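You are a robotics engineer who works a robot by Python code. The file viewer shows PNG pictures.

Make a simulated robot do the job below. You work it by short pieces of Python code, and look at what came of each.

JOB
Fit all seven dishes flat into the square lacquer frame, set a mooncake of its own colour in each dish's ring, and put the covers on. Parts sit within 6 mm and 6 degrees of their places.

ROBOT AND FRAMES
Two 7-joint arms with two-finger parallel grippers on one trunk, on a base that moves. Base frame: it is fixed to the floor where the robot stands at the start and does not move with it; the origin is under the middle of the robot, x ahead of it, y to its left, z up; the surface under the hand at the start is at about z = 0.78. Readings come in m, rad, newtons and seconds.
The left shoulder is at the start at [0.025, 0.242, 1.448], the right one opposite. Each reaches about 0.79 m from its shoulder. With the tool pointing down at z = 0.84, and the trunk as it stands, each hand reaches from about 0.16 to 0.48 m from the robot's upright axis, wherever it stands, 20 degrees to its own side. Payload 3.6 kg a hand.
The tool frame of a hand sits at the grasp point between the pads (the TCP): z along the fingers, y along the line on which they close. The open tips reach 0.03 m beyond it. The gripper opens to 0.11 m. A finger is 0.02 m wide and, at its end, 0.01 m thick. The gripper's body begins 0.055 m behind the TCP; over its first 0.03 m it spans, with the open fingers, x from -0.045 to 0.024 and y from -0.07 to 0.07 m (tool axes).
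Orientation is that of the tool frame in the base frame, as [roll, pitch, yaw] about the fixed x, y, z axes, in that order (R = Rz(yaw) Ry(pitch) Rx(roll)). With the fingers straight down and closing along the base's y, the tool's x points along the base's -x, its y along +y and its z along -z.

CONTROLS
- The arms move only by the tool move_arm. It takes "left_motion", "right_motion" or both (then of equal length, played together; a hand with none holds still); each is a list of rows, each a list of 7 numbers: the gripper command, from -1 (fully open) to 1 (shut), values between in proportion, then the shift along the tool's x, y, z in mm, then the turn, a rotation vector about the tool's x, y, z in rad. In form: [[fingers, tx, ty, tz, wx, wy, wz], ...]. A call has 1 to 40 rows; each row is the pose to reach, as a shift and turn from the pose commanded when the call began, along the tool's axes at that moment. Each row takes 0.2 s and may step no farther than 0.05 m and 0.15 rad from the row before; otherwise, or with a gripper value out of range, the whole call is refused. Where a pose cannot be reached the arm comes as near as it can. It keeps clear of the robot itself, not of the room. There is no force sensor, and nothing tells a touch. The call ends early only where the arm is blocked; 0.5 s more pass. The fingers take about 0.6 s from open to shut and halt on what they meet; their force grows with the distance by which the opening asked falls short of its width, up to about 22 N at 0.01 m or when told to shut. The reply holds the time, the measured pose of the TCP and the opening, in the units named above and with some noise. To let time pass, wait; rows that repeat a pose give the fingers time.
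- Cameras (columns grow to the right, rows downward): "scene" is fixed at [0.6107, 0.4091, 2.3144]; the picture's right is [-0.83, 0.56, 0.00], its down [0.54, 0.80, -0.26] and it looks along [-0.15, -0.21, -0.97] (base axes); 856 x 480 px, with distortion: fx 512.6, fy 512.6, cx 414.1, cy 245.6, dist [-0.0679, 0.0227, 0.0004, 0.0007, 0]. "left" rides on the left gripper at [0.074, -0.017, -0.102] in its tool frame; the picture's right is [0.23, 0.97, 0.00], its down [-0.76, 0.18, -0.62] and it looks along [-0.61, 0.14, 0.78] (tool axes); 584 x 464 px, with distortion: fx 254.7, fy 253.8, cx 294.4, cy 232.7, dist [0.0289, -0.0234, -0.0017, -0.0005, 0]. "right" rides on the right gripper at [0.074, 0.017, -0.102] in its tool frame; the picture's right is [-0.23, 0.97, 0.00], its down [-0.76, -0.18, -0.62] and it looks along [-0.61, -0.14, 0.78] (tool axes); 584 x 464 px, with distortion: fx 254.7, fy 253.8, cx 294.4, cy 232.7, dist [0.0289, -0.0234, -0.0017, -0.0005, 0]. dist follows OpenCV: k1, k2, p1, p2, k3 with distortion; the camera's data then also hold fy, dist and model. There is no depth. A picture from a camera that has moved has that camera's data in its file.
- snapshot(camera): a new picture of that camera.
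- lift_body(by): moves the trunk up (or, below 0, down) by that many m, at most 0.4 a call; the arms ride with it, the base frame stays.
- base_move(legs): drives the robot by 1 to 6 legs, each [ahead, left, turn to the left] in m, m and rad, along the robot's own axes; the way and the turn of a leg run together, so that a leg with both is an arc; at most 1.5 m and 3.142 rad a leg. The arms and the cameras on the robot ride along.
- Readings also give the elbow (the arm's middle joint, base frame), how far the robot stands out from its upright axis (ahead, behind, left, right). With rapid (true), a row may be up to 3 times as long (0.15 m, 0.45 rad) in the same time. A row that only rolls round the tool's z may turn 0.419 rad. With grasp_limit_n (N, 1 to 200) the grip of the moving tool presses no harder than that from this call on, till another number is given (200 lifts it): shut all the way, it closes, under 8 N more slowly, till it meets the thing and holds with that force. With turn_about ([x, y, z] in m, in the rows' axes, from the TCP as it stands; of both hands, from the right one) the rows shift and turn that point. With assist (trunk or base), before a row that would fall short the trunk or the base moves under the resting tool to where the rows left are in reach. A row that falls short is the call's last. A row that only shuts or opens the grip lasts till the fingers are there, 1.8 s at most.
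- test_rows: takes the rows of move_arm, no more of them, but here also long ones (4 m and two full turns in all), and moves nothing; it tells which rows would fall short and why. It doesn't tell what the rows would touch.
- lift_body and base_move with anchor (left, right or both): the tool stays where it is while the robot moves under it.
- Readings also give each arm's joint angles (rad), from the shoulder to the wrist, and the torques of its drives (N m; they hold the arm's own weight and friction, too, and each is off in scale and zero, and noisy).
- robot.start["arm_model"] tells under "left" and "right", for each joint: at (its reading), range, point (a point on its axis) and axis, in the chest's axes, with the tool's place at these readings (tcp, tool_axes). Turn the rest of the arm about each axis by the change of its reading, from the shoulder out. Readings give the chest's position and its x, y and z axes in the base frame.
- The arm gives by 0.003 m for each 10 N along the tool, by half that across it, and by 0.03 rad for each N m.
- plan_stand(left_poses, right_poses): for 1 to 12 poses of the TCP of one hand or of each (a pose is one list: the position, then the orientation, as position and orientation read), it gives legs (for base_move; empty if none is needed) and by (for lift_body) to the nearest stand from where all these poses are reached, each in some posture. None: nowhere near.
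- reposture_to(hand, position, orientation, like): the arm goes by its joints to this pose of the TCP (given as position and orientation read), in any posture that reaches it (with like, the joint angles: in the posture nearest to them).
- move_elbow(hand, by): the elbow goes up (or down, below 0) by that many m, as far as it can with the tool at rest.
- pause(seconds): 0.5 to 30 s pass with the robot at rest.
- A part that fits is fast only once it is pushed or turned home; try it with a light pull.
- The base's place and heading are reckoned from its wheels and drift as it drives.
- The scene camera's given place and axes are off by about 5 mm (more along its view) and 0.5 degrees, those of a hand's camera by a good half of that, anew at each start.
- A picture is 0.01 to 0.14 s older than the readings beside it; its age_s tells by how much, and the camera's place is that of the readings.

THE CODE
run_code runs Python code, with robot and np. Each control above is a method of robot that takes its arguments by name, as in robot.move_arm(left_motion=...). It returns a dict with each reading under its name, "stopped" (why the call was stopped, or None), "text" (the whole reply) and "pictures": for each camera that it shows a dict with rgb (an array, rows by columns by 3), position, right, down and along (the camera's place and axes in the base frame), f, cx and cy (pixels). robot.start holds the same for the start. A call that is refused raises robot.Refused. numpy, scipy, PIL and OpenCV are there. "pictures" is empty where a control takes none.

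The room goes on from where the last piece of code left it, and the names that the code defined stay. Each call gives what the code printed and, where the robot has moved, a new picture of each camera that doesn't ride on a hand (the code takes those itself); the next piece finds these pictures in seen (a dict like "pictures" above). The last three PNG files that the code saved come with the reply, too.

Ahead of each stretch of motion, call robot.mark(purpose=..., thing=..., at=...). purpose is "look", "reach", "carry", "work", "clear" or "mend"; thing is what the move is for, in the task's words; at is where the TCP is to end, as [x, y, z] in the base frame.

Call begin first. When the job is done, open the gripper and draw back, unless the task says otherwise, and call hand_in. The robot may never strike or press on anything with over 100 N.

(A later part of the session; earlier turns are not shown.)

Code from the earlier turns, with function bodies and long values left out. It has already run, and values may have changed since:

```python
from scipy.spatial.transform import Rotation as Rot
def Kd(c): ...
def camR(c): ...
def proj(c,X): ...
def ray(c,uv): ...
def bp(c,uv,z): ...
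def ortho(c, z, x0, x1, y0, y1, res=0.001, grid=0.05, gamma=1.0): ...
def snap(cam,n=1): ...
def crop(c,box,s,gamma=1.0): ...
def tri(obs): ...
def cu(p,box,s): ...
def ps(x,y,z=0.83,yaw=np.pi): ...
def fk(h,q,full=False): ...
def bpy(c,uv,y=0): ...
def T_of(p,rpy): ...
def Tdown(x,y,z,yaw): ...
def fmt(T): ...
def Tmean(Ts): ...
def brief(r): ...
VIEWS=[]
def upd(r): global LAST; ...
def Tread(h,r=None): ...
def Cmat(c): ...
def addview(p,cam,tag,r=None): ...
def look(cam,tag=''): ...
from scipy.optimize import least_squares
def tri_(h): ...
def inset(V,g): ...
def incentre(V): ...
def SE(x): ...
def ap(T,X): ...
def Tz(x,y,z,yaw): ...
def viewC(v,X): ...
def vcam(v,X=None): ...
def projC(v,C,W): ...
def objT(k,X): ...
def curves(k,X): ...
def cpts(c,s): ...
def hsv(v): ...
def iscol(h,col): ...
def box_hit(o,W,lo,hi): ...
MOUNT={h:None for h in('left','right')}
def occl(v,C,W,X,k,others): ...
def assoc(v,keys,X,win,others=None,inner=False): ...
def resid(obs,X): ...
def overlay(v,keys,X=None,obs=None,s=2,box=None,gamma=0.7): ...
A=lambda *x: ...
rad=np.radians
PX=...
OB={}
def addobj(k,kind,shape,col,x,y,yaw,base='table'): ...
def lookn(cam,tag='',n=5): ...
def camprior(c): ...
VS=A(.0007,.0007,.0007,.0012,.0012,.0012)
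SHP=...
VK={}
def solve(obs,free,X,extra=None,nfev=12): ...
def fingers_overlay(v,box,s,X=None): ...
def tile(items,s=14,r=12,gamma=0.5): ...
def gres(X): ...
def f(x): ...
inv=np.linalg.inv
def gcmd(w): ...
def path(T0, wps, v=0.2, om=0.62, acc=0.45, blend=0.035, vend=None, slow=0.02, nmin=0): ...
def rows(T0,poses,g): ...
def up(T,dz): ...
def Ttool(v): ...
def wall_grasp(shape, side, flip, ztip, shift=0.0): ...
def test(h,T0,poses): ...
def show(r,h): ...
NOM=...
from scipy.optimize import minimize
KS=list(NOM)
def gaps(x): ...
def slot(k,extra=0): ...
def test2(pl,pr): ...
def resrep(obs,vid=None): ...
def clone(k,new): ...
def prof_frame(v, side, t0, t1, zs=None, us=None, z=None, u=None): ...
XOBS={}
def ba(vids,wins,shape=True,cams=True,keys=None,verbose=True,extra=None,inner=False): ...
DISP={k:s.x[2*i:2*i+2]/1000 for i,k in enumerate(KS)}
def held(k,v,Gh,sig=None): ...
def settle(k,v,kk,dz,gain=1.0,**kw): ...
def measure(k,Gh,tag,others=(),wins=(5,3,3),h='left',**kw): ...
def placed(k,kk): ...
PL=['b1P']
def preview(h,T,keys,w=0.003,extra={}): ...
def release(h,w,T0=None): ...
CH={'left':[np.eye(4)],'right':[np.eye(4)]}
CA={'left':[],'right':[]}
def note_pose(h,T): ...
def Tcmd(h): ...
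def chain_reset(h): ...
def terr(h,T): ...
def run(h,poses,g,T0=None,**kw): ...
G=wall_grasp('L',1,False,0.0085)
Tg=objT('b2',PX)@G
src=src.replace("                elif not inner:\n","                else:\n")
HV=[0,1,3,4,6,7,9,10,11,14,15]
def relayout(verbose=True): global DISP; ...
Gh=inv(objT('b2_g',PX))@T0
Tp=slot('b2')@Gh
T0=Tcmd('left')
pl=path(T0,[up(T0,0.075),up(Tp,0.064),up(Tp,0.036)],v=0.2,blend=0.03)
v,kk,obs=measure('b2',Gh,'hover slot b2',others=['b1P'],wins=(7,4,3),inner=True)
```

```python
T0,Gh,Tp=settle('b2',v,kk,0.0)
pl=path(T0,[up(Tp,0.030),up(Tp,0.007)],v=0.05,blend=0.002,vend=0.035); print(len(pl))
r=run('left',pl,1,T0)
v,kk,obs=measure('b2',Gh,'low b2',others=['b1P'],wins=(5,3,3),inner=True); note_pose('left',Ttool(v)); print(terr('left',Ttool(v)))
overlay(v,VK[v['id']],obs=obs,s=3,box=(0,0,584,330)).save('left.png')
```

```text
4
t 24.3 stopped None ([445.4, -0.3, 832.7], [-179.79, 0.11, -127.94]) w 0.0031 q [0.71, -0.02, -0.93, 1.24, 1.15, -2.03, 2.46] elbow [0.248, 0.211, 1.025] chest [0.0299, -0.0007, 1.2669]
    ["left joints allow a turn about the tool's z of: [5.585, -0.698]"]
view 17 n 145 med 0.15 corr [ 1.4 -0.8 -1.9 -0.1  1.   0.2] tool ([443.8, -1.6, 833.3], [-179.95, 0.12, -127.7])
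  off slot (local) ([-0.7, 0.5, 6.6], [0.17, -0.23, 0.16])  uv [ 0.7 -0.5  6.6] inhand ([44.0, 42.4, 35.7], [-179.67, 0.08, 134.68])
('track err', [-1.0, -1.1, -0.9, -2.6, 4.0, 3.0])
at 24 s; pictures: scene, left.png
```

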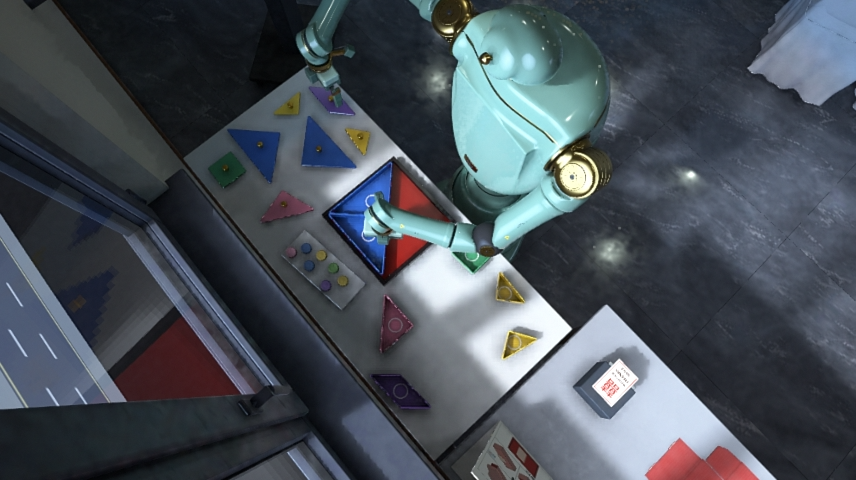

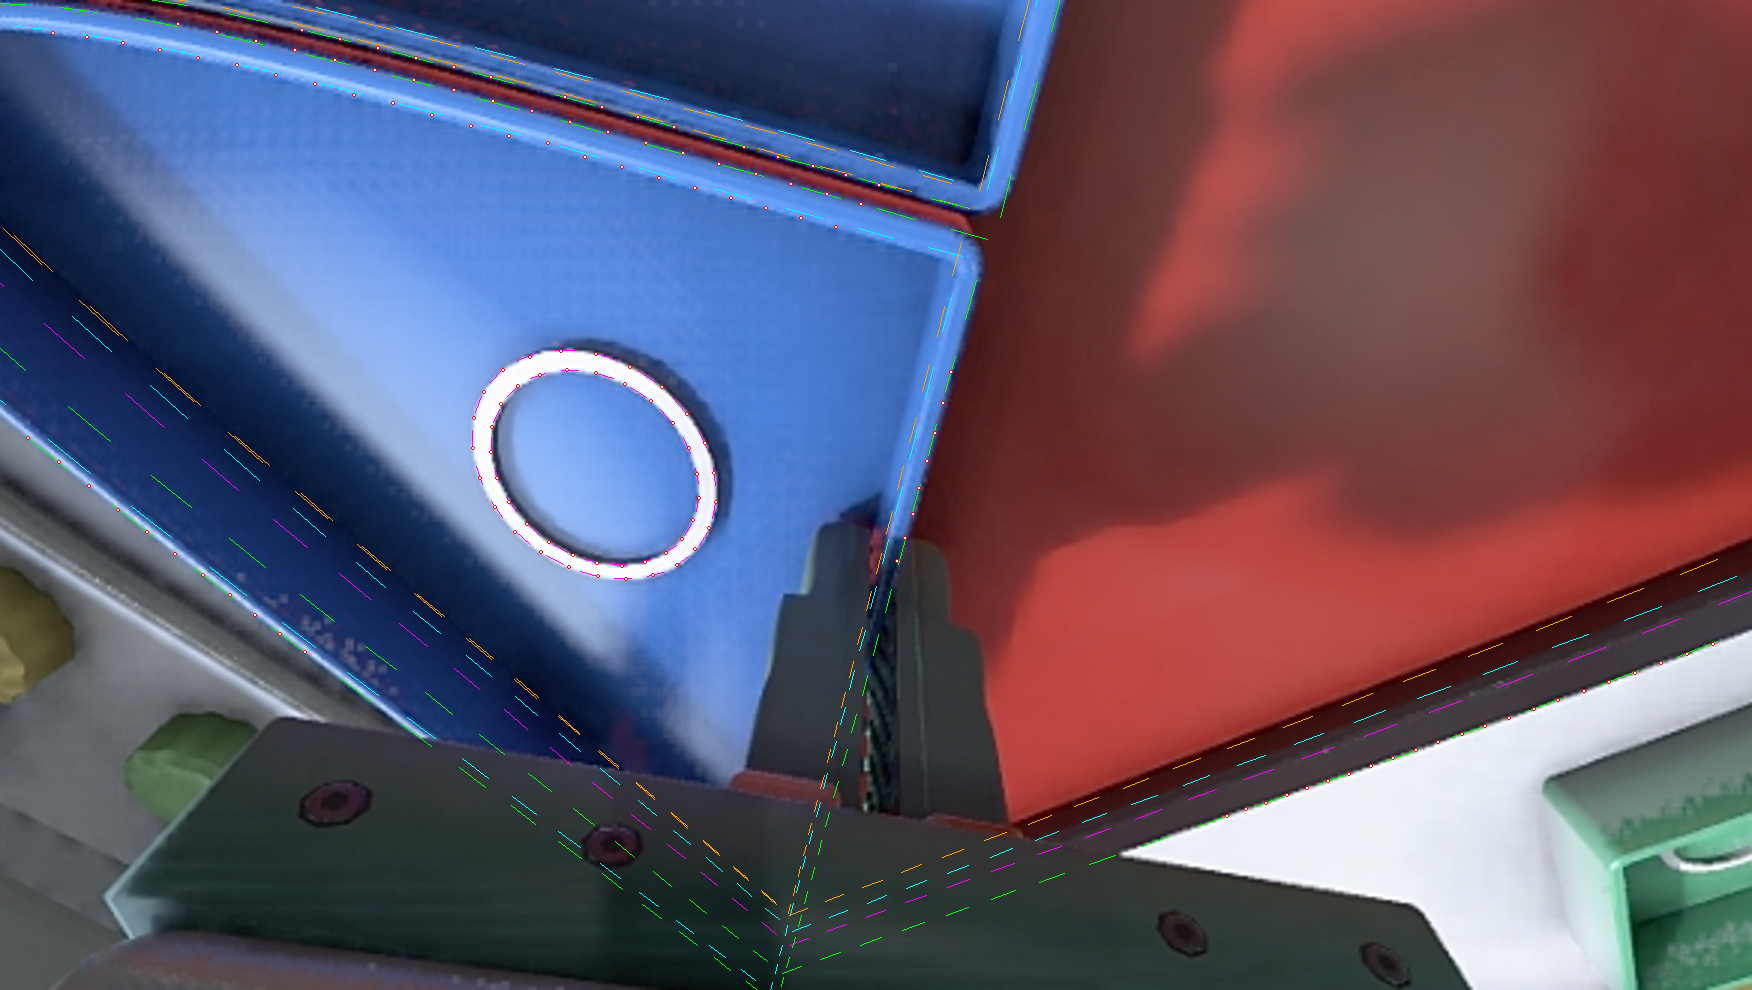

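```python
T0,Gh,Tp=settle('b2',v,kk,0.0003,0.9)
r=run('left',path(T0,[Tp],v=0.02),1,T0)
v,kk,obs=measure('b2',Gh,'down b2',others=['b1P'],wins=(4,3),inner=True); print(r['left_joint torques'])
robot.mark(purpose='clear',thing='second large blue dish',at=up(Tp,0.05)[:3,3].tolist())
release('left',0.022); placed('b2',kk); PL.append('b2P')
vv=lookn('left','released b2'); vv['inner']=True; vv['VS']=VS*1.5; VK[vv['id']]=['F','b1P','b2P']; ba([vv['id']],[4,3],shape=False,cams=False,keys=['b2P']); note_pose('left',Ttool(vv)); print(terr('left',Ttool(vv)))
relayout()
VK[2]=['F','b1_0','b2','pk','pu','y2','cbA','cbB','cpk','cyB']; VK[8]=['F','b2','pk','y2','cbA','cbB','cpk','cyA','cyB']
for i in (2,8): VIEWS[i]['skip']=[]
ba([2,8],[8,6,4],shape=False,cams=True,keys=[])
PX['y1']=A(0.234,0.341,rad(-88.5)); PX['gr']=A(0.25,0.19,rad(-82.5)); VK[2]+=['y1','gr','cgr']; VK[8]+=['gr','cgr']
obs=ba([2,8],[6,4],shape=False,cams=False,keys=['y1','gr','cgr'])
vs=lookn('scene','after b2'); overlay(vs,['F','b1P','b2P','y1','y2','gr','pk','pu'],s=6,box=(320,150,550,420)).save('s.png')
```

```text
t 25.1 stopped None ([445.4, 1.1, 829.5], [-179.79, 0.0, -127.94]) w 0.0031 q [0.71, -0.02, -0.93, 1.23, 1.14, -2.01, 2.44] elbow [0.247, 0.21, 1.027] chest [0.0297, -0.0009, 1.267]
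    ["left joints allow a turn about the tool's z of: [5.411, -0.698]"]
view 18 n 128 med 0.12 corr [-0.2 -0.4  0.1  0.1 -0.2 -0.2] tool ([445.4, 1.6, 827.1], [-179.78, 0.17, -127.71])
  off slot (local) ([2.3, -1.5, 0.7], [0.24, -0.15, 0.19])  uv [-2.3  1.5  0.7] inhand ([44.0, 42.5, 35.4], [-179.5, 0.24, 134.63])
[9.85, -5.01, 2.54, 3.97, -0.61, -0.24, -0.01]
t 25.7 stopped None ([446.0, 1.6, 825.5], [-179.39, 0.17, -127.88]) w 0.0221 q [0.71, -0.01, -0.93, 1.23, 1.13, -1.99, 2.44] elbow [0.248, 0.213, 1.022] chest [0.0298, -0.0007, 1.2669]
    ["left joints allow a turn about the tool's z of: [5.411, -0.698]"]
view 19 left 132 med|r| 0.16 [ 0.6 -0.4  2.  -0.6  0.8  0.7]
b2P [493.4 -35.7] 97.49 sd [1.1 0.5] 0.13
('track err', [0.9, 2.5, -2.3, -5.3, -1.9, 3.6])
 placed b1 [ 1.5 -0. ] rot 0.40
 placed b2 [-1.4  3. ] rot 0.02
{'b1': [1.5, -0.0], 'b2': [-1.4, 3.0], 'pk': [-0.9, -0.9], 'y1': [1.1, -1.1], 'gr': [0.2, -0.4], 'y2': [-0.3, 0.5], 'pu': [-1.1, 0.9]}
[5.8 2.8 2.7 2.7 2.9 2.7 2.6 2.8 2.8 2.4 2.1 0.6 2.5 2.6 2.6 2.5]
view 2 scene 779 med|r| 0.28 [0. 0. 0. 0. 0. 0.]
view 8 scene 806 med|r| 0.26 [0. 0. 0. 0. 0. 0.]
cam_scene [-7.72  3.25  0.43  1.93  1.2  -2.59] sd [2.48 2.2  0.7  1.38 1.56 0.44]
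view 2 scene 897 med|r| 0.29 [0. 0. 0. 0. 0. 0.]
view 8 scene 921 med|r| 0.28 [0. 0. 0. 0. 0. 0.]
cgr [ 746.1 -488.8] -83.56 sd [0.3 0.3] 0.72
gr [251.5 189.4] -79.77 sd [0.3 0.3] 0.61
y1 [234.4 341. ] -88.64 sd [0.4 0.5] 0.78
at 26 s; pictures: scene, s.png
```

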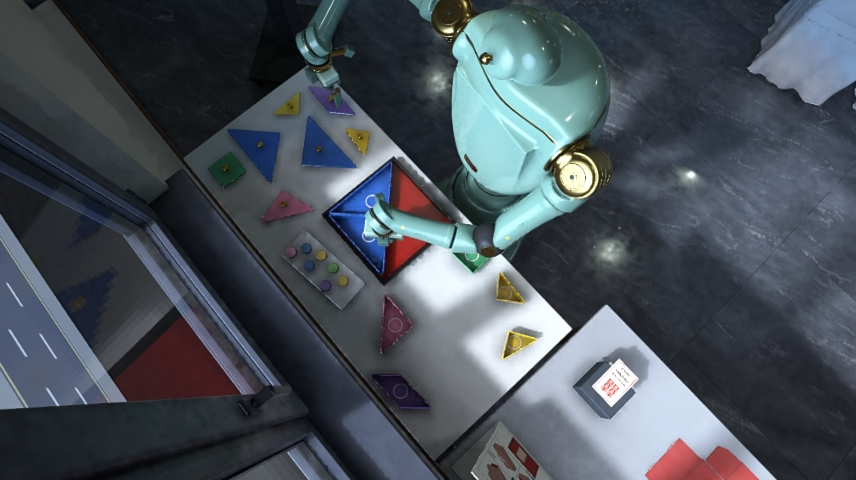

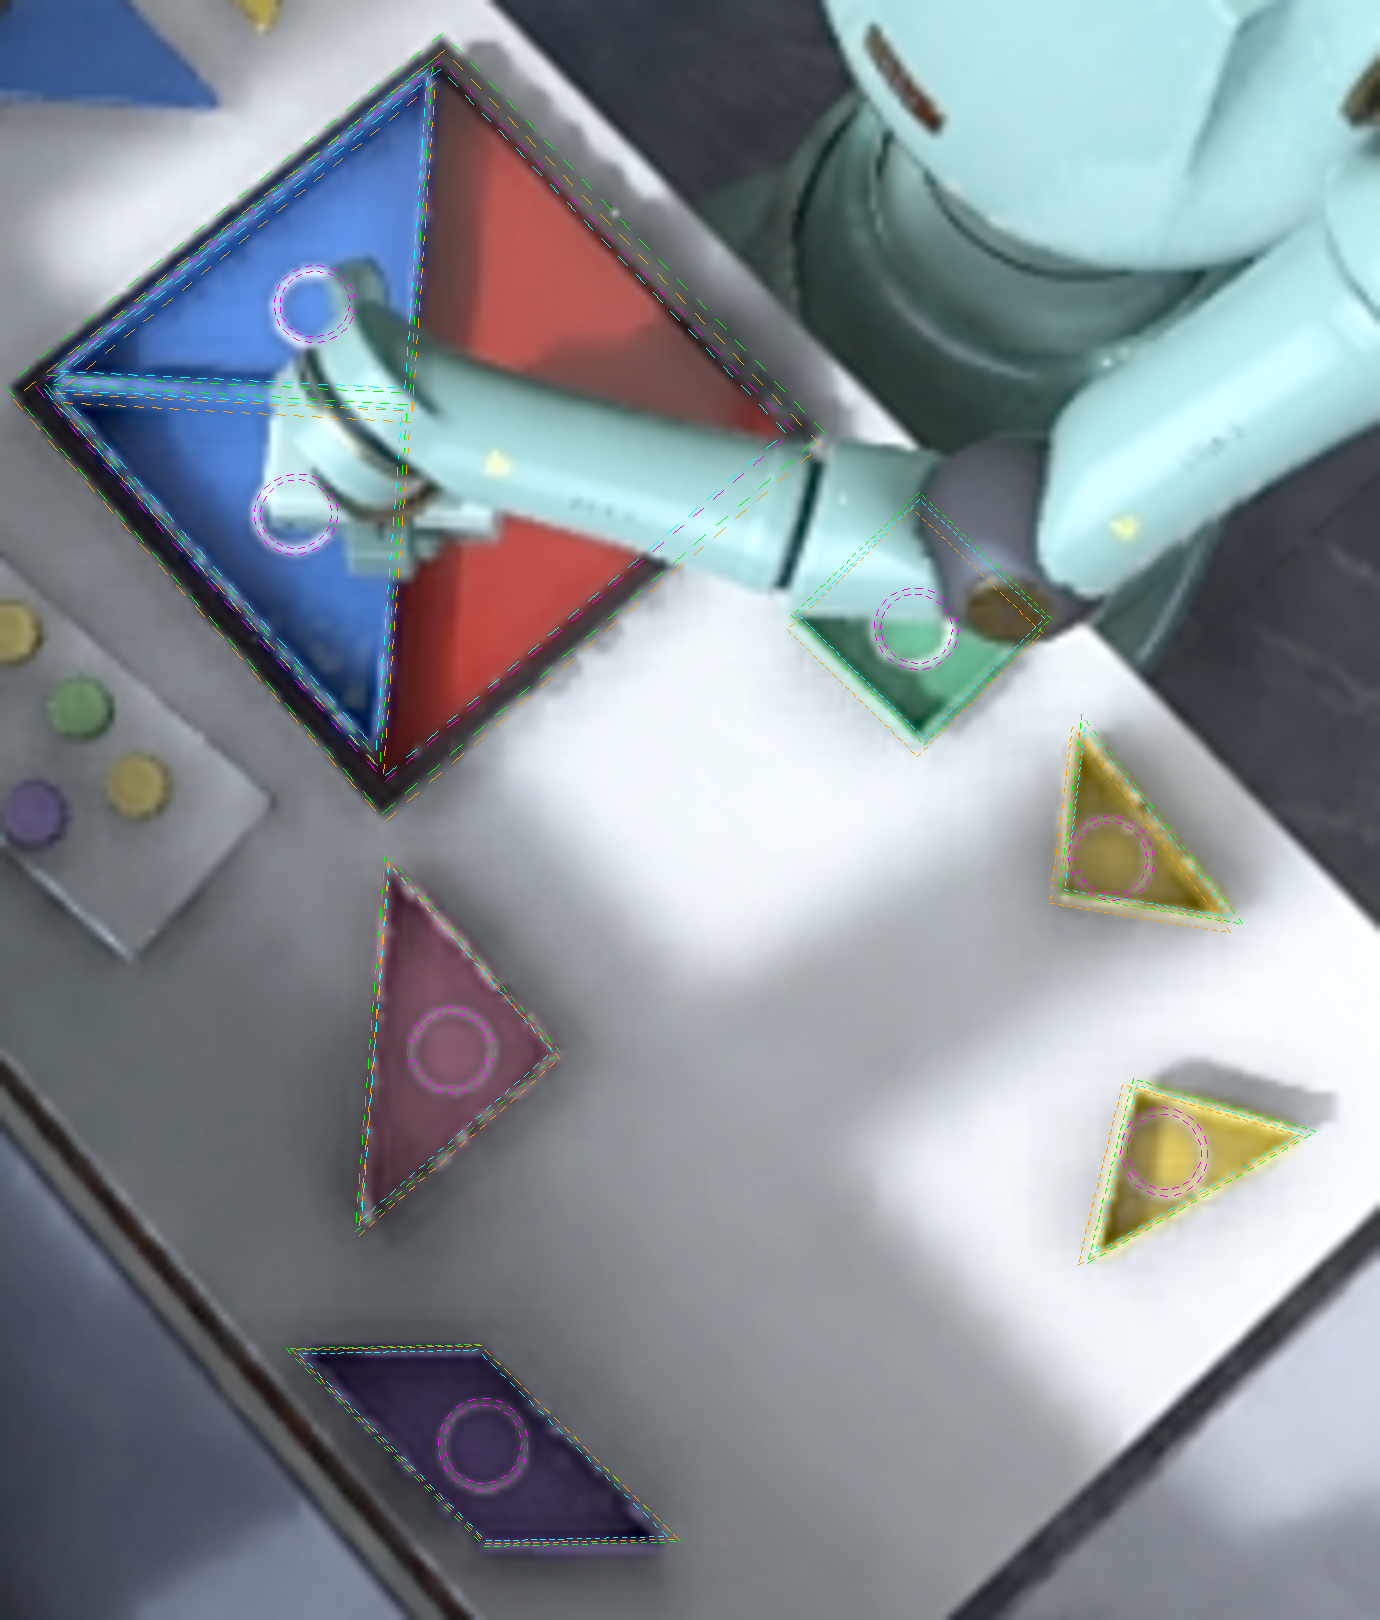

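```python
obs=ba([19],[6,4,3],shape=False,cams=False,keys=['b2P']); resrep(obs)
overlay(VIEWS[19],VK[19],obs=obs,s=3,box=(0,0,584,330)).save('left.png')
overlay(VIEWS[18],VK[18],s=3,box=(0,0,584,330)).save('right.png')
T0=Tcmd('left')
def via(Ta,Tb,z,turn=None):
    ya=Rot.from_matrix(Ta[:3,:3]).as_euler('xyz')[2]; yb=Rot.from_matrix(Tb[:3,:3]).as_euler('xyz')[2]; d=(yb-ya+np.pi)%(2*np.pi)-np.pi
    if turn is not None and d*turn<0: d+=2*np.pi*turn
    m=(Ta[:2,3]+Tb[:2,3])/2; return Tdown(m[0],m[1],z,ya+d/2)
for side in (0,2):
  for flip in (False,True):
    G=wall_grasp('S',side,flip,0.014 if side==0 else 0.0085); Tg=objT('y1',PX)@G; Tp=slot('y1')@G
    for turn in (-1,1):
        print(side,flip,turn,fmt(Tg),fmt(Tp),test('left',T0,[up(T0,.05),via(T0,Tg,0.88,turn),up(Tg,.045),Tg,up(Tg,.06),via(Tg,Tp,0.88)@np.eye(4),up(Tp,.05),Tp])[:200])
```

```text
view 19 left 132 med|r| 0.16 [ 0.6 -0.4  2.  -0.5  0.8  0.7]
b2P [493.4 -35.7] 97.5 sd [1.1 0.5] 0.13
  v19 F ('top', 3) 19 mean 0.02 rms 0.09
  v19 b2P ('top', 0) 11 mean 0.02 rms 0.12
  v19 b2P ('top', 1) 18 mean -0.02 rms 0.48
  v19 b2P ('top', 2) 17 mean -0.56 rms 0.51
  v19 b2P ('in', 2) 21 mean -0.94 rms 0.96
  v19 b2P ('ro', 0) 22 mean 0.03 rms 0.13
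  v19 b2P ('ri', 0) 24 mean 0.12 rms 0.19
0 False -1 ([214.2, 340.5, 823.7], [180.0, 0.0, -88.64]) ([279.6, -133.5, 834.7], [180.0, 0.0, -82.53]) left hand would fall short: row 6, 7, 8 (row 6: the arm would meet the robot's body; short by 0.079 m and 0.017 rad; another posture of the arm reaches the last pose; with assist the robot looks for a
0 False 1 ([214.2, 340.5, 823.7], [180.0, 0.0, -88.64]) ([279.6, -133.5, 834.7], [180.0, 0.0, -82.53]) left hand would fall short: row 6, 7, 8 (row 6: the arm would meet the robot's body; short by 0.08 m and 0.017 rad; another posture of the arm reaches the last pose; with assist the robot looks for a 
0 True -1 ([214.2, 340.5, 823.7], [180.0, 0.0, 91.36]) ([279.6, -133.5, 834.7], [180.0, 0.0, 97.47]) every row is in reach
0 True 1 ([214.2, 340.5, 823.7], [180.0, 0.0, 91.36]) ([279.6, -133.5, 834.7], [180.0, 0.0, 97.47]) left hand would fall short: row 2, 3 (row 2: the arm would meet the robot's body; short by 0.145 m and 1.344 rad; another posture of the arm reaches the last pose; with assist the robot looks for a pl
2 False -1 ([254.7, 362.2, 818.2], [180.0, -0.0, 136.36]) ([317.6, -107.6, 829.2], [180.0, 0.0, 142.47]) every row is in reach
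2 False 1 ([254.7, 362.2, 818.2], [180.0, -0.0, 136.36]) ([317.6, -107.6, 829.2], [180.0, 0.0, 142.47]) left hand would fall short: row 2, 3 (row 2: the arm would meet the robot's body; short by 0.151 m and 1.71 rad; another posture of the arm reaches the last pose; with assist the robot looks for a pla
2 True -1 ([254.7, 362.2, 818.2], [180.0, -0.0, -43.64]) ([317.6, -107.6, 829.2], [180.0, 0.0, -37.53]) left hand would fall short: row 5, 6, 7, 8 (row 5: the arm would meet the robot's body; short by 0.02 m and 0.0 rad; another posture of the arm reaches the last pose; with assist the robot looks for a
2 True 1 ([254.7, 362.2, 818.2], [180.0, -0.0, -43.64]) ([317.6, -107.6, 829.2], [180.0, 0.0, -37.53]) left hand would fall short: row 2, 3, 5, 6, 7, 8 (row 2: the arm would meet the robot's body; short by 0.018 m and 0.07 rad; another posture of the arm reaches the last pose; with assist the robot loo
at 26 s; pictures: scene, left.png, right.png
```

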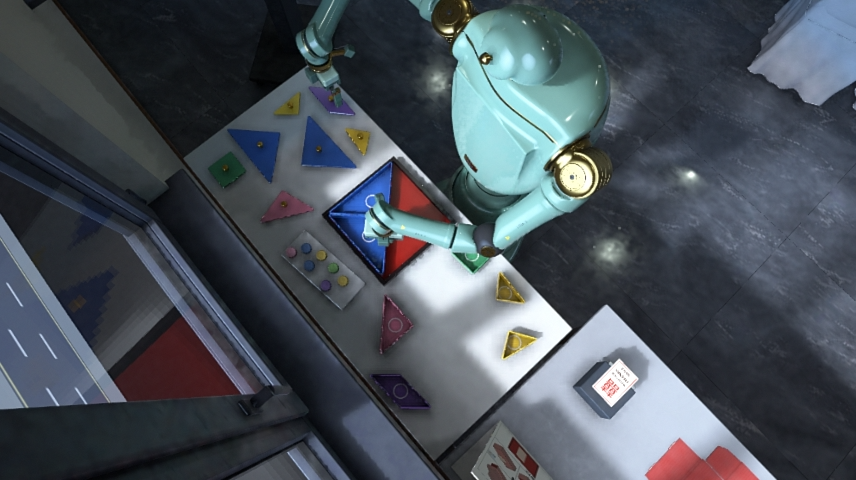

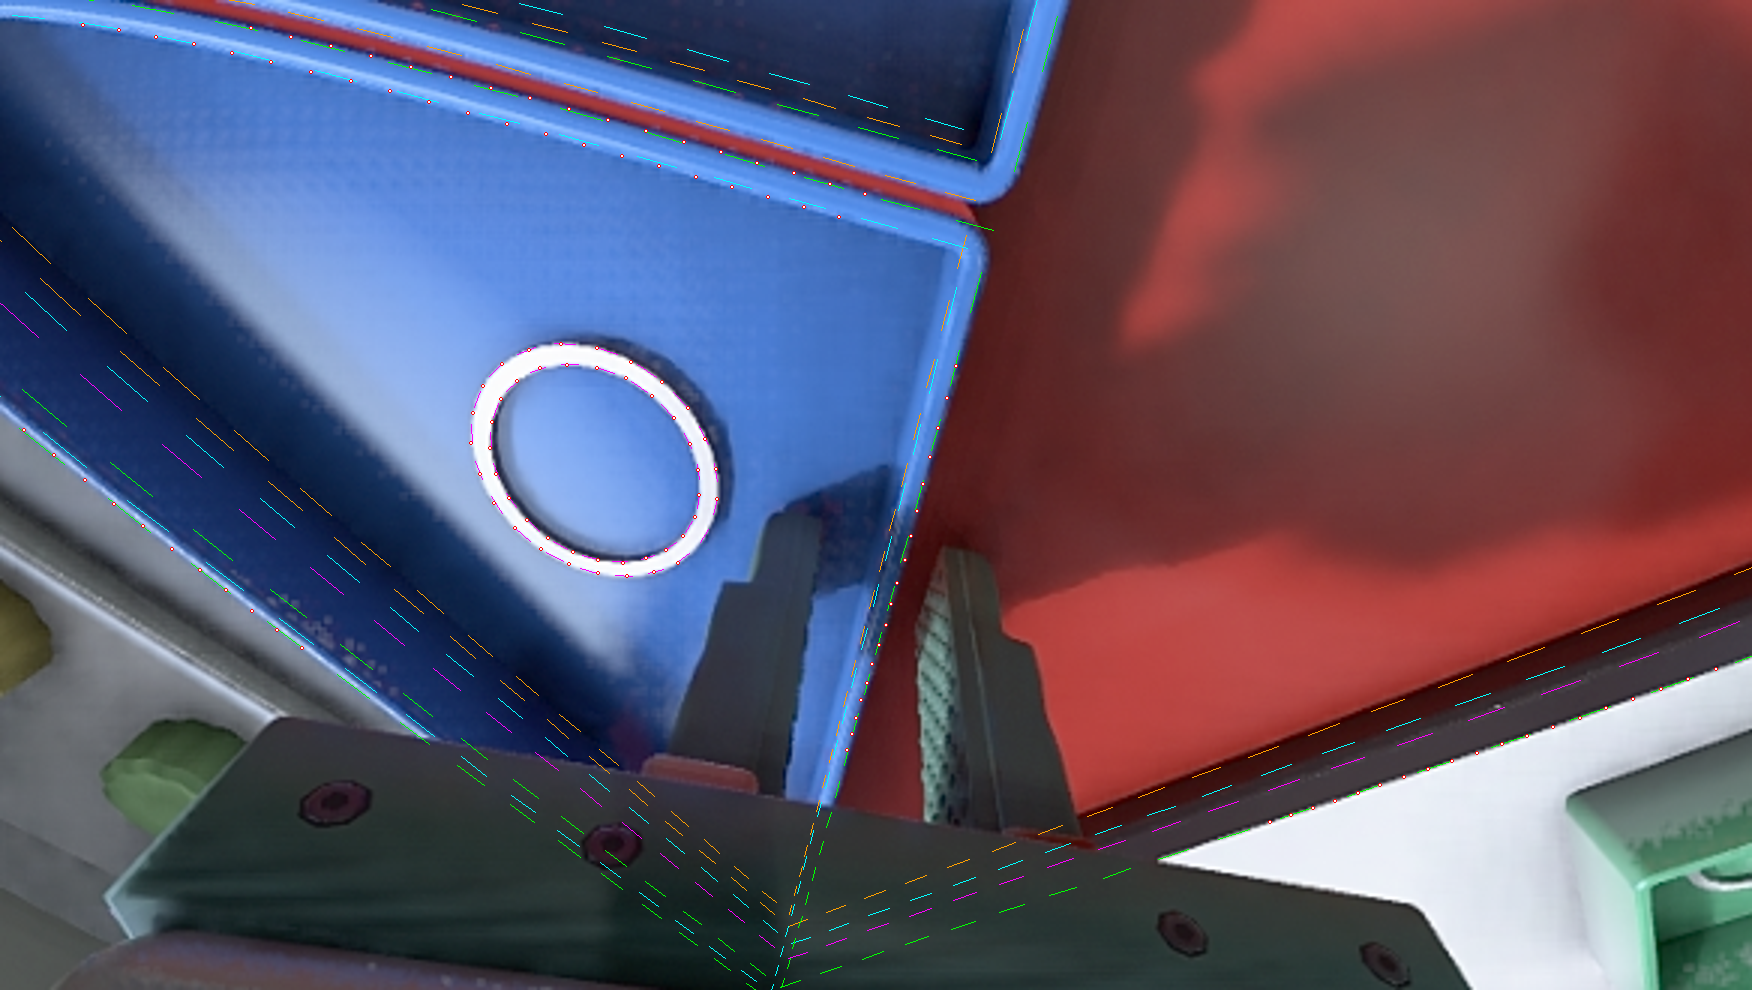

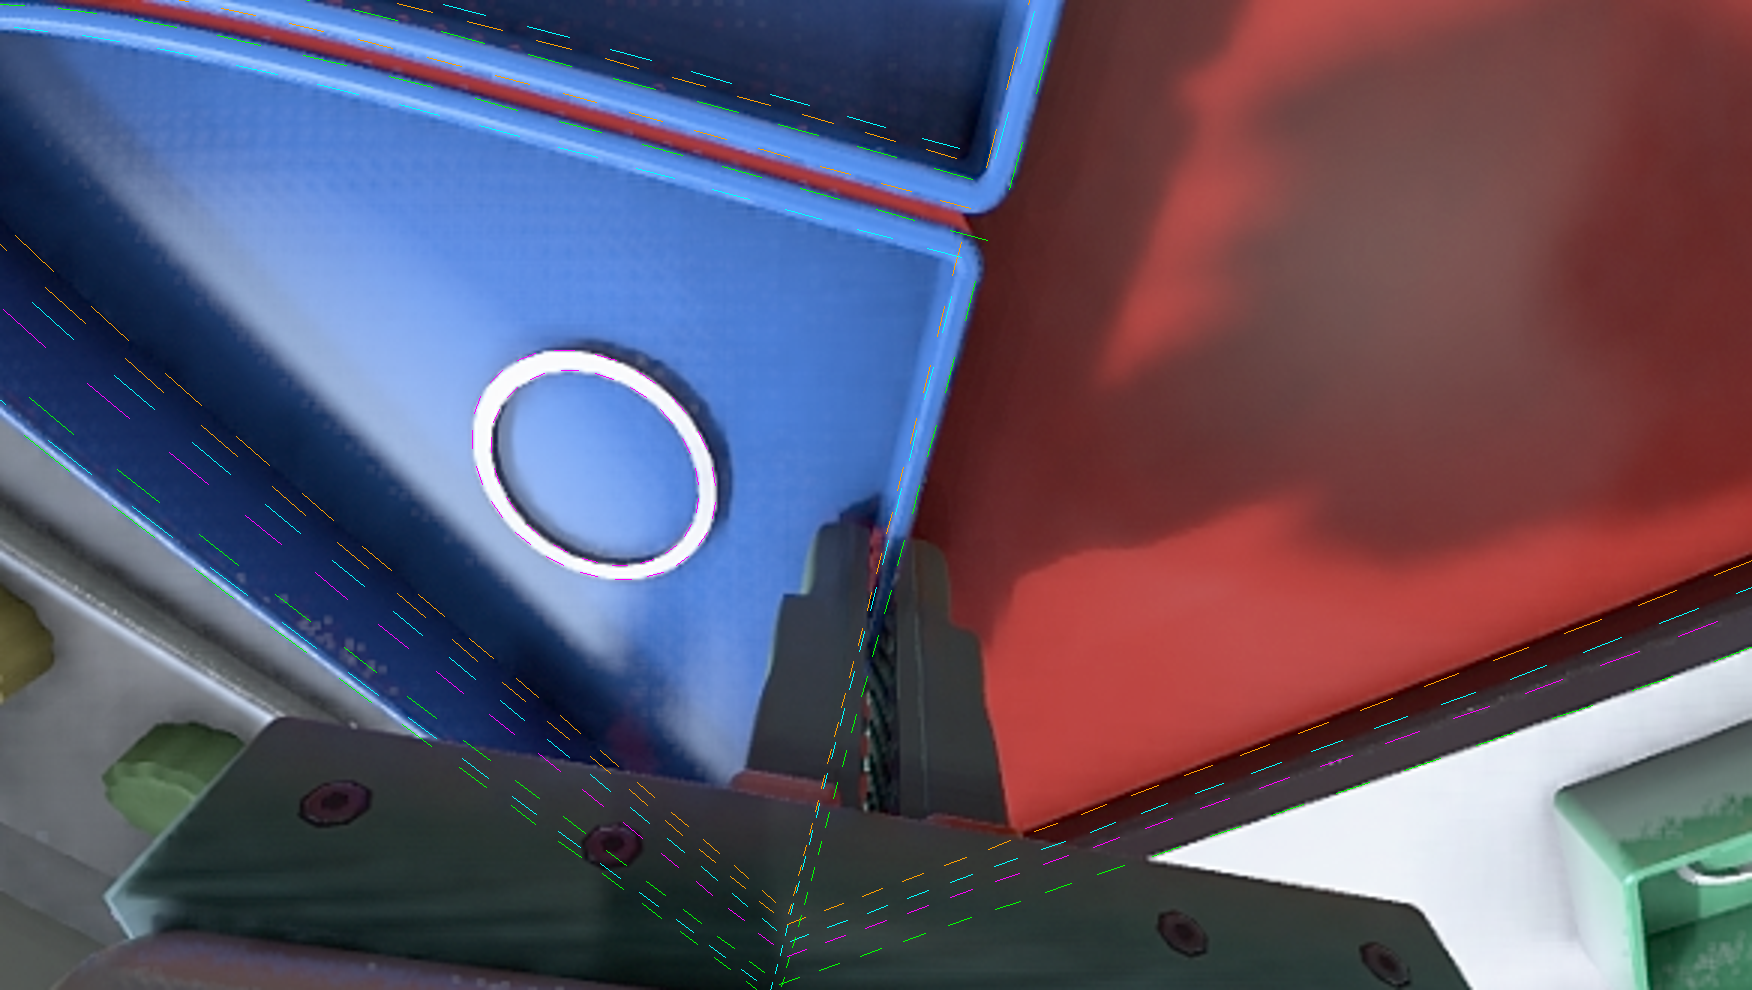

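```python
VS=A(.0011,.0011,.0011,.0013,.0013,.0013)
for vv in VIEWS: vv.pop('VS',None)
VK[18]=['F','b1P','b2P']
ba([16,17,18,19],[12,8,5],shape=False,cams=False,keys=['b2P','b2_h16','b2_h17'],verbose=False)
HV=[0,1,3,4,6,7,9,10,11,12,13,14,15,16,17,18,19]
SHP['fb']=(0.011,0.001)
obs=ba(HV,[4,3],extra=gres); resrep(obs,18); relayout()
overlay(VIEWS[19],VK[19],obs=obs,s=3,box=(0,0,584,330)).save('left.png')
for i in HV:
    v=VIEWS[i]; h=v['cam']; Tt=Ttool(v); e=lambda T:np.r_[(T[:3,3]-Tt[:3,3])*1000,Rot.from_matrix(T[:3,:3]@Tt[:3,:3].T).as_rotvec()*1000].round(1)
    p,R=fk(h,v['r'][h+'_joint angles']); Cx=np.array(v['r']['chest axes']).T; Tf=np.eye(4); Tf[:3,3]=v['r']['chest position']+Cx@p; Tf[:3,:3]=Cx@R
    print(i,h,'read',e(Tread(h,v['r'])),'cam',e(Cmat(v)@inv(MOUNT[h])),'fk',e(Tf))
```

```text
view 0 left 517 med|r| 0.14 [-0.9  0.6 -0.2 -0.2 -1.4  0. ]
view 1 right 400 med|r| 0.13 [ 1.5  0.7  0.6 -0.4 -0.2 -0.7]
view 3 left 240 med|r| 0.14 [ 0.5 -0.6 -0.  -0.4  0.3 -1.2]
view 4 right 402 med|r| 0.15 [ 1.8 -1.3 -0.2  0.7 -0.4  0.1]
view 6 left 239 med|r| 0.22 [ 0.7  0.3 -0.1  0.1 -0.   1.2]
view 7 right 403 med|r| 0.15 [-0.7 -0.3 -0.1 -0.2  1.1  0.5]
view 9 left 174 med|r| 0.29 [ 0.1 -0.7  0.5 -1.   0.7  0.4]
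view 10 left 140 med|r| 0.08 [-0.8  0.3 -0.  -0.  -0.2  0.1]
view 11 left 154 med|r| 0.09 [-1.1 -0.3 -0.1  0.1 -0.4 -0.1]
view 12 left 151 med|r| 0.10 [-0.4  0.9 -0.7 -0.2 -0.7  0.9]
view 13 left 144 med|r| 0.11 [ 0.1 -1.  -0.2  0.2 -0.4  0.3]
view 14 left 194 med|r| 0.15 [-0.4 -0.4  0.1  0.3  1.4 -0.4]
view 15 left 151 med|r| 0.26 [ 0.1  0.6  0.1  0.9 -0.5 -0.6]
view 16 left 159 med|r| 0.08 [-0.2  0.4  1.   0.2 -0.3 -0.4]
view 17 left 148 med|r| 0.10 [ 0.7  0.  -0.4 -0.2  0.4 -0.2]
view 18 left 146 med|r| 0.11 [ 0.4 -1.1 -1.6  0.6 -0.7 -0.3]
view 19 left 146 med|r| 0.12 [ 0.8 -1.2 -0.5 -0.1  1.4 -0.3]
F [402.8 -48.9] -82.56 sd [0.4 0.4] 0.06
b1 [357.3 249.4] -79.98 sd [0.5 0.5] 0.13
b1P [ 415.4 -137.9] 7.77 sd [0.4 0.4] 0.07
b1_0 [379.3 284.3] -82.48 sd [0.5 0.4] 0.08
b1_g [358.9 251.7] -79.86 sd [0.6 0.5] 0.12
b1_h10 [ 0.83 -1.21  0.3   3.28 -1.03 -5.97] sd [0.51 0.4  0.59 4.11 4.57 1.92]
b1_h11 [ 0.71 -0.99 -0.02  2.04  0.92  1.46] sd [0.59 0.43 0.75 4.11 4.54 1.89]
b2 [492.1 436.8] 97.62 sd [0.6 0.6] 0.09
b2P [492.3 -37.5] 97.45 sd [0.6 0.5] 0.09
b2_g [492.2 436.6] 97.55 sd [0.6 0.6] 0.12
b2_h16 [ 1.06 -0.59 -0.6   2.7  -3.03  4.98] sd [0.42 0.49 0.61 4.75 2.76 2.01]
b2_h17 [ 0.38  0.4   0.54 -0.62 -0.48  0.65] sd [0.72 0.74 0.67 4.75 2.75 1.99]
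cbA [ 450.2 -376.3] -82.61 sd [0.6 0.6] 0.1
cbB [ 618.7 -496.9] 96.56 sd [0.9 0.9] 0.47
cpk [ 652.9 -267. ] 159.76 sd [0.9 0.9] 0.29
cpu [ 332.1 -511.3] -85.69 sd [0.7 0.8] 0.1
cyA [ 330.5 -337.5] 90.57 sd [0.5 0.5] 0.15
cyB [ 458.1 -571.8] 10.44 sd [0.8 1. ] 0.26
pk [574.7 230.2] 52.14 sd [0.5 0.5] 0.26
pu [660.2 401.3] -78.71 sd [0.7 0.6] 1.08
y2 [306.2 479.2] 174.53 sd [0.6 0.6] 0.15
cam_left [ 2.59  0.71 -2.04 -4.07 -0.09 -9.33] sd [0.16 0.41 0.62 0.85 0.86 0.89]
cam_right [-0.88 -1.83 -1.22  2.68 -3.93  5.62] sd [0.2  0.43 0.62 1.34 1.17 1.01]
z0 [779.75] sd [0.6]
a [66.74] sd [0.16]
g [0.68] sd [0.12]
H [29.08] sd [0.39]
rz [5.29] sd [0.41]
ro [21.49] sd [0.04]
ri [18.33] sd [0.04]
Wo [150.08] sd [0.23]
Wi [136.23] sd [0.22]
fh [21.72] sd [0.28]
gc [1.43] sd [0.11]
ch [7.92] sd [0.65]
plug [6.58] sd [0.62]
grip [  9.63  30.47  55.63  23.37 -63.34  45.72  25.07] sd [0.12 0.7  0.26 0.46 0.67 0.41 0.23]
fc [2.7] sd [0.67]
t [2.87] sd [0.03]
fb [12.55] sd [0.44]
  v18 F ('top', 3) 20 mean -0.04 rms 0.07
  v18 b1P ('top', 1) 17 mean -0.01 rms 0.10
  v18 b2P ('top', 0) 11 mean 0.02 rms 0.06
  v18 b2P ('top', 1) 8 mean 0.14 rms 0.31
  v18 b2P ('top', 2) 19 mean -0.17 rms 0.21
  v18 b2P ('in', 2) 23 mean -0.21 rms 0.26
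  v18 b2P ('ro', 0) 24 mean 0.00 rms 0.15
  v18 b2P ('ri', 0) 24 mean 0.12 rms 0.12
 placed b1 [0.9 1. ] rot 0.33
 placed b2 [0.3 1.2] rot 0.01
{'b1': [0.9, 1.0], 'b2': [0.3, 1.2], 'pk': [-1.0, -1.0], 'y1': [1.4, -1.2], 'gr': [0.5, -0.5], 'y2': [-0.3, 0.3], 'pu': [-1.2, 0.9]}
[2.  2.7 2.5 2.5 2.6 2.5 2.5 2.7 2.6 2.2 2.5 2.2 2.3 2.4 2.4 2.2]
0 left read [-1.7 -0.2  0.6 -1.8  0.7  0.2] cam [-0.7  0.9 -0.6  1.   0.5  0.9] fk [-1.3  0.7 -0.4 -0.7  0.1 -0.7]
1 right read [-0.5  0.8 -0.3 -1.   0.   0.5] cam [-1.3 -1.2  0.   0.7  0.2 -0.4] fk [-0.3  1.3  0.5  1.5  0.3  1.9]
3 left read [-1.4 -0.8 -0.3  0.9 -0.1 -0.9] cam [ 0.5 -0.4  0.3  0.3  0.5 -1.1] fk [-1.4  0.4  2.3  1.3 -0.3 -0.1]
4 right read [-0.6 -0.5  0.3 -1.7  0.2  1. ] cam [ 0.7 -2.   0.7  0.1 -0.8  0.3] fk [-1.4  0.9  1.5  0.1  0.9  2.6]
6 left read [ 1.  -0.5 -0.9 -0.5  1.1 -1.5] cam [-0.4 -0.6 -0.3 -0.7  0.2  0.9] fk [-2.   0.6  1.5 -0.3  1.3 -0.7]
7 right read [ 0.1  1.3 -0.7 -3.4  0.9 -0.3] cam [ 0.4  0.5  0.1 -1.1  0.5 -0.3] fk [-0.9  1.7  2.3 -1.3 -0.2  1.7]
9 left read [-1.3 -1.3  0.6 -1.3  2.4 -1.9] cam [ 0.1 -0.2  0.7 -0.4  1.2 -0.1] fk [-2.9 -0.   2.3 -0.9  2.5 -2.5]
10 left read [ 0.6  1.1 -0.2 -1.1  0.7  0.4] cam [-0.8  0.2 -0.2  0.   0.1  0.2] fk [-0.7  1.6  1.8  0.  -0.7 -0.3]
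11 left read [-0.2 -0.3 -2.1 -1.2 -0.1 -1.5] cam [-0.9  0.8  0.1  0.2  0.3  0.2] fk [-1.9  0.1  0.9 -1.8 -0.5 -2.6]
12 left read [ 0.2  0.9 -0.7  0.9  1.1 -3.6] cam [-0.5 -0.1 -1.2 -0.2  0.1  1.1] fk [-1.1 -0.6  0.9 -1.3  1.7 -3. ]
13 left read [-0.9  0.8 -0.9 -1.1 -1.  -0.2] cam [0.4 0.8 0.5 0.3 0.  0.4] fk [-0.5  0.1 -0.3 -0.3 -1.3 -0.3]
14 left read [-0.5 -0.3  0.6  0.1  1.2 -3.7] cam [-0.1  0.4  0.3 -0.1 -0.9 -1.2] fk [ 0.1 -0.9 -0.2 -0.6 -2.  -3.3]
15 left read [ 0.4 -0.7  1.1  2.7 -1.9 -3.1] cam [-0.1 -0.4 -0.2  1.2  0.3 -0.1] fk [ 1.  -0.8  0.9  1.2 -3.1 -3. ]
16 left read [-0.4 -1.2  0.   1.7 -0.1 -2. ] cam [-0.6 -0.7  0.5  0.4  0.4 -0.2] fk [-2.  -0.7  0.2  2.4 -0.3 -1.2]
17 left read [ 0.2  0.2  0.  -1.5 -1.4 -4.1] cam [ 0.7 -0.1 -0.4 -0.2 -0.  -0.4] fk [-1.3 -0.3 -0.   1.1 -4.  -3.5]
18 left read [ 1.2  0.8  1.5 -1.5  2.2 -3.8] cam [ 1.1  1.6 -0.6  0.9  0.4  0.2] fk [-0.7  0.3 -0.5 -0.3  0.8 -2.1]
19 left read [ 0.8  0.3 -1.2  1.8  0.6 -2.7] cam [ 1.4  0.7  0.4 -0.4 -0.8 -1.1] fk [-0.6  0.2 -0.5  1.   0.  -0.6]
at 26 s; pictures: left.png
```

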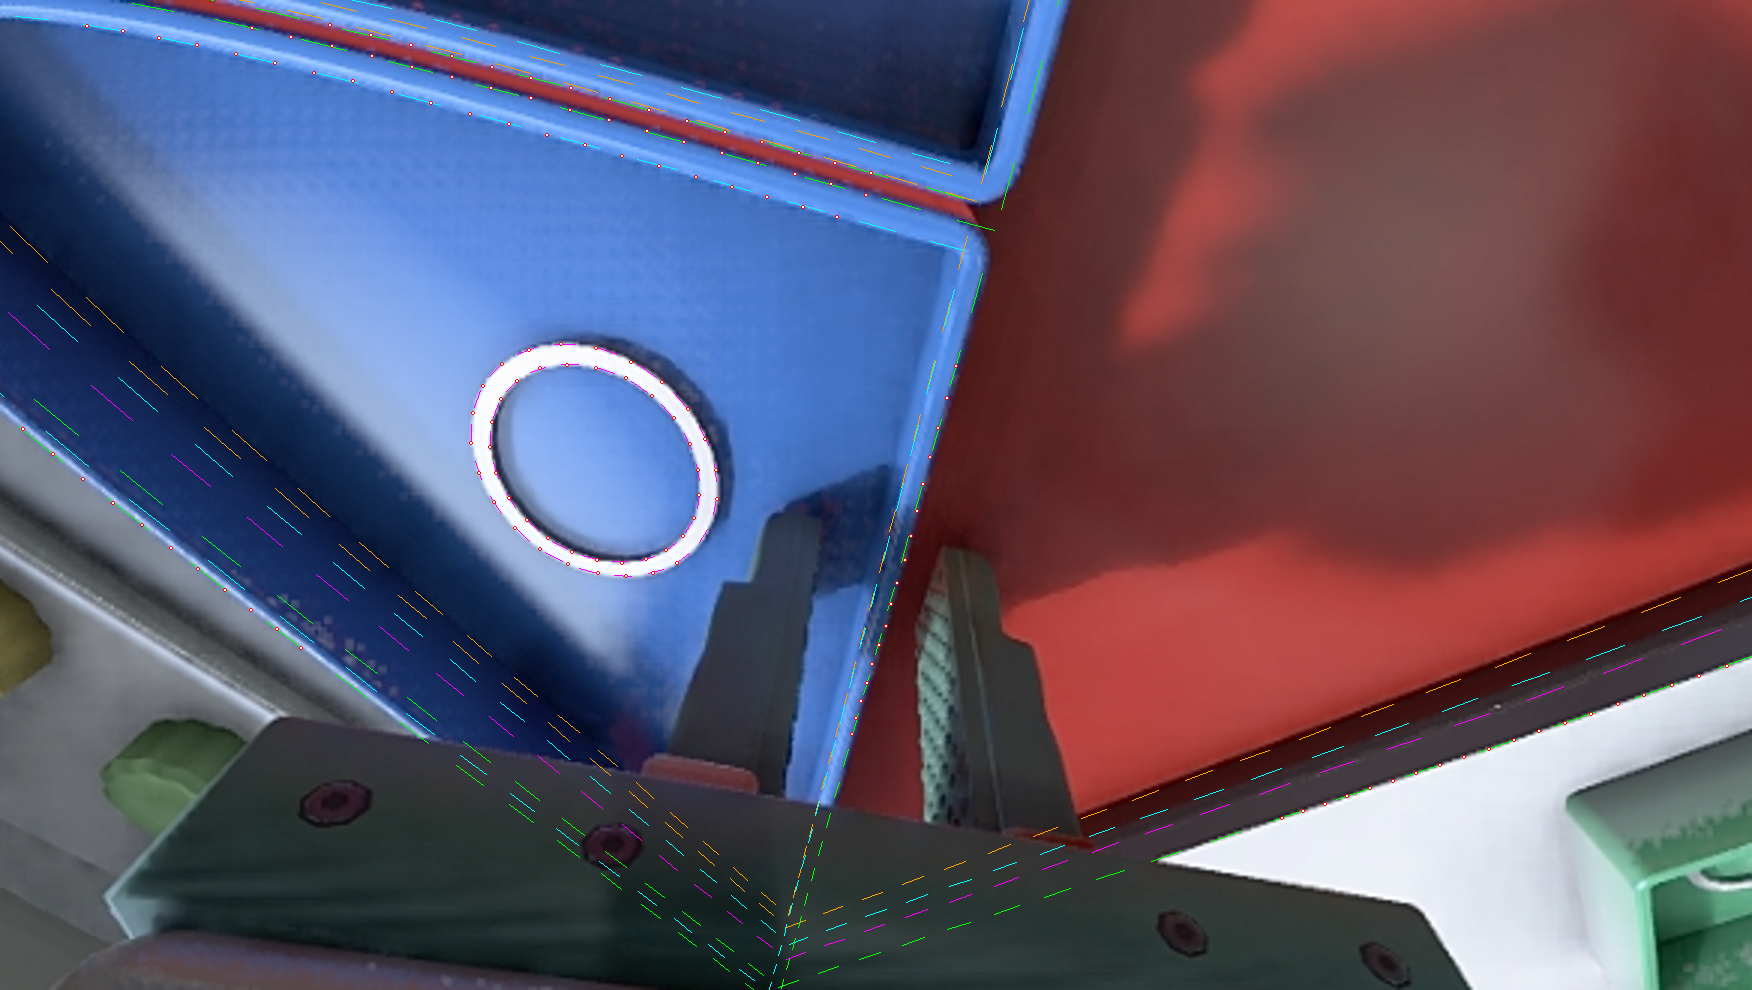

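```python
def vprior(v):
    h=v['cam']; D=inv(Cmat(v))@Tread(h,v['r'])@MOUNT[h]; D2=inv(Cmat(v)@inv(MOUNT[h]))@Tread(h,v['r'])
    return np.r_[0.45*MOUNT[h][:3,:3].T@D2[:3,3],0,0,0]
VS=A(.0007,.0007,.0007,.0012,.0012,.0012)
import inspect
def ba(vids,wins,shape=True,cams=True,keys=None,verbose=True,extra=None,inner=False):
    for win in wins:
        obs=[]
        for i in vids:
            v=VIEWS[i]; w=max(2,win/2) if v['cam']=='scene' else win
            obs+=[o for o in assoc(v,VK[i],PX,int(w),inner=v.get('inner',inner)) if (o['k'],o['key']) not in v.get('skip',[])]+XOBS.get(i,[])
        free={}
        for k in sorted(set(o['k'] for o in obs)):
            if keys is None or k in keys: free[k]=(None,A(.02,.02,.1)) if len(PX[k])==3 else (np.zeros(6),OB[k].get('sig',A(.005,.005,.002,.015,.015,.05)))
        if cams:
            for c in set(VIEWS[i]['cam'] for i in vids): free['cam_'+c]=camprior(c)
        for i in vids:
            if VIEWS[i]['cam']!='scene': PX.setdefault('view%d'%i,np.zeros(6)); free['view%d'%i]=(vprior(VIEWS[i]),VIEWS[i].get('VS',VS))
        if shape: free.update(SHP)
        sd=solve(obs,free,PX,extra=extra,nfev=5)
    if verbose:
        rr=resid(obs,PX)
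        for i in vids:
            r=np.concatenate([x for x,o in zip(rr,obs) if o['v']['id']==i] or [np.zeros(1)]); print('view',i,VIEWS[i]['cam'],len(r),'med|r| %.2f'%np.median(np.abs(r)),(PX.get('view%d'%i,np.zeros(6))*1000).round(1))
        for n in free:
            if n.startswith('view'): continue
            if n in OB and len(PX[n])==3: print(n,(PX[n][:2]*1000).round(1),np.degrees(PX[n][2]).round(2),'sd',(sd[n][:2]*1000).round(1),np.degrees(sd[n][2]).round(2))
            else: print(n,(PX[n]*1000).round(2),'sd',(sd[n]*1000).round(2))
    return obs
def lookn(cam,tag='',n=5):
    v=addview(snap(cam,n),cam,tag)
    if cam!='scene': PX['view%d'%v['id']]=vprior(v); v['inner']=True
    return v
PX['fb']=A(0.012); SHP['fb']=(0.012,0.0003)
G=wall_grasp('S',2,False,0.009); Tg=objT('y1',PX)@G; T0=Tcmd('left')
robot.mark(purpose='reach',thing='small yellow dish',at=Tg[:3,3].tolist())
pl=path(T0,[up(T0,0.058),up(Tg,0.066),up(Tg,0.042)],v=0.22,blend=0.028); print(len(pl),test('left',T0,pl))
r=run('left',pl,gcmd(0.022),T0)
v=lookn('left','hover y1'); print(v['id'],fmt(Ttool(v)),fmt(Tg)); VK[v['id']]=['y1','gr']
obs=ba([v['id']],[9,6,4,3],shape=False,cams=False,keys=['y1','gr']); overlay(v,VK[v['id']]+['F'],obs=obs).save('left.png')
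```

```text
17 every row is in reach
t 29.4 stopped None ([254.1, 362.4, 859.6], [-179.85, 0.17, 136.25]) w 0.0221 q [-0.28, 1.18, -0.27, 2.21, 1.33, -1.57, 0.42] elbow [0.034, 0.527, 1.136] chest [0.0305, -0.0009, 1.2688]
    ["left joints allow a turn about the tool's z of: [3.491, -2.618]"]
21 ([253.6, 362.1, 859.6], [-179.94, 0.16, 136.35]) ([254.7, 362.2, 818.7], [180.0, -0.0, 136.36])
view 21 left 89 med|r| 0.25 [ 0.4  0.7 -0.6 -0.5  0.2  0.1]
y1 [236.7 339.2] -86.95 sd [0.7 0.7] 0.12
at 29 s; pictures: scene, left.png
```

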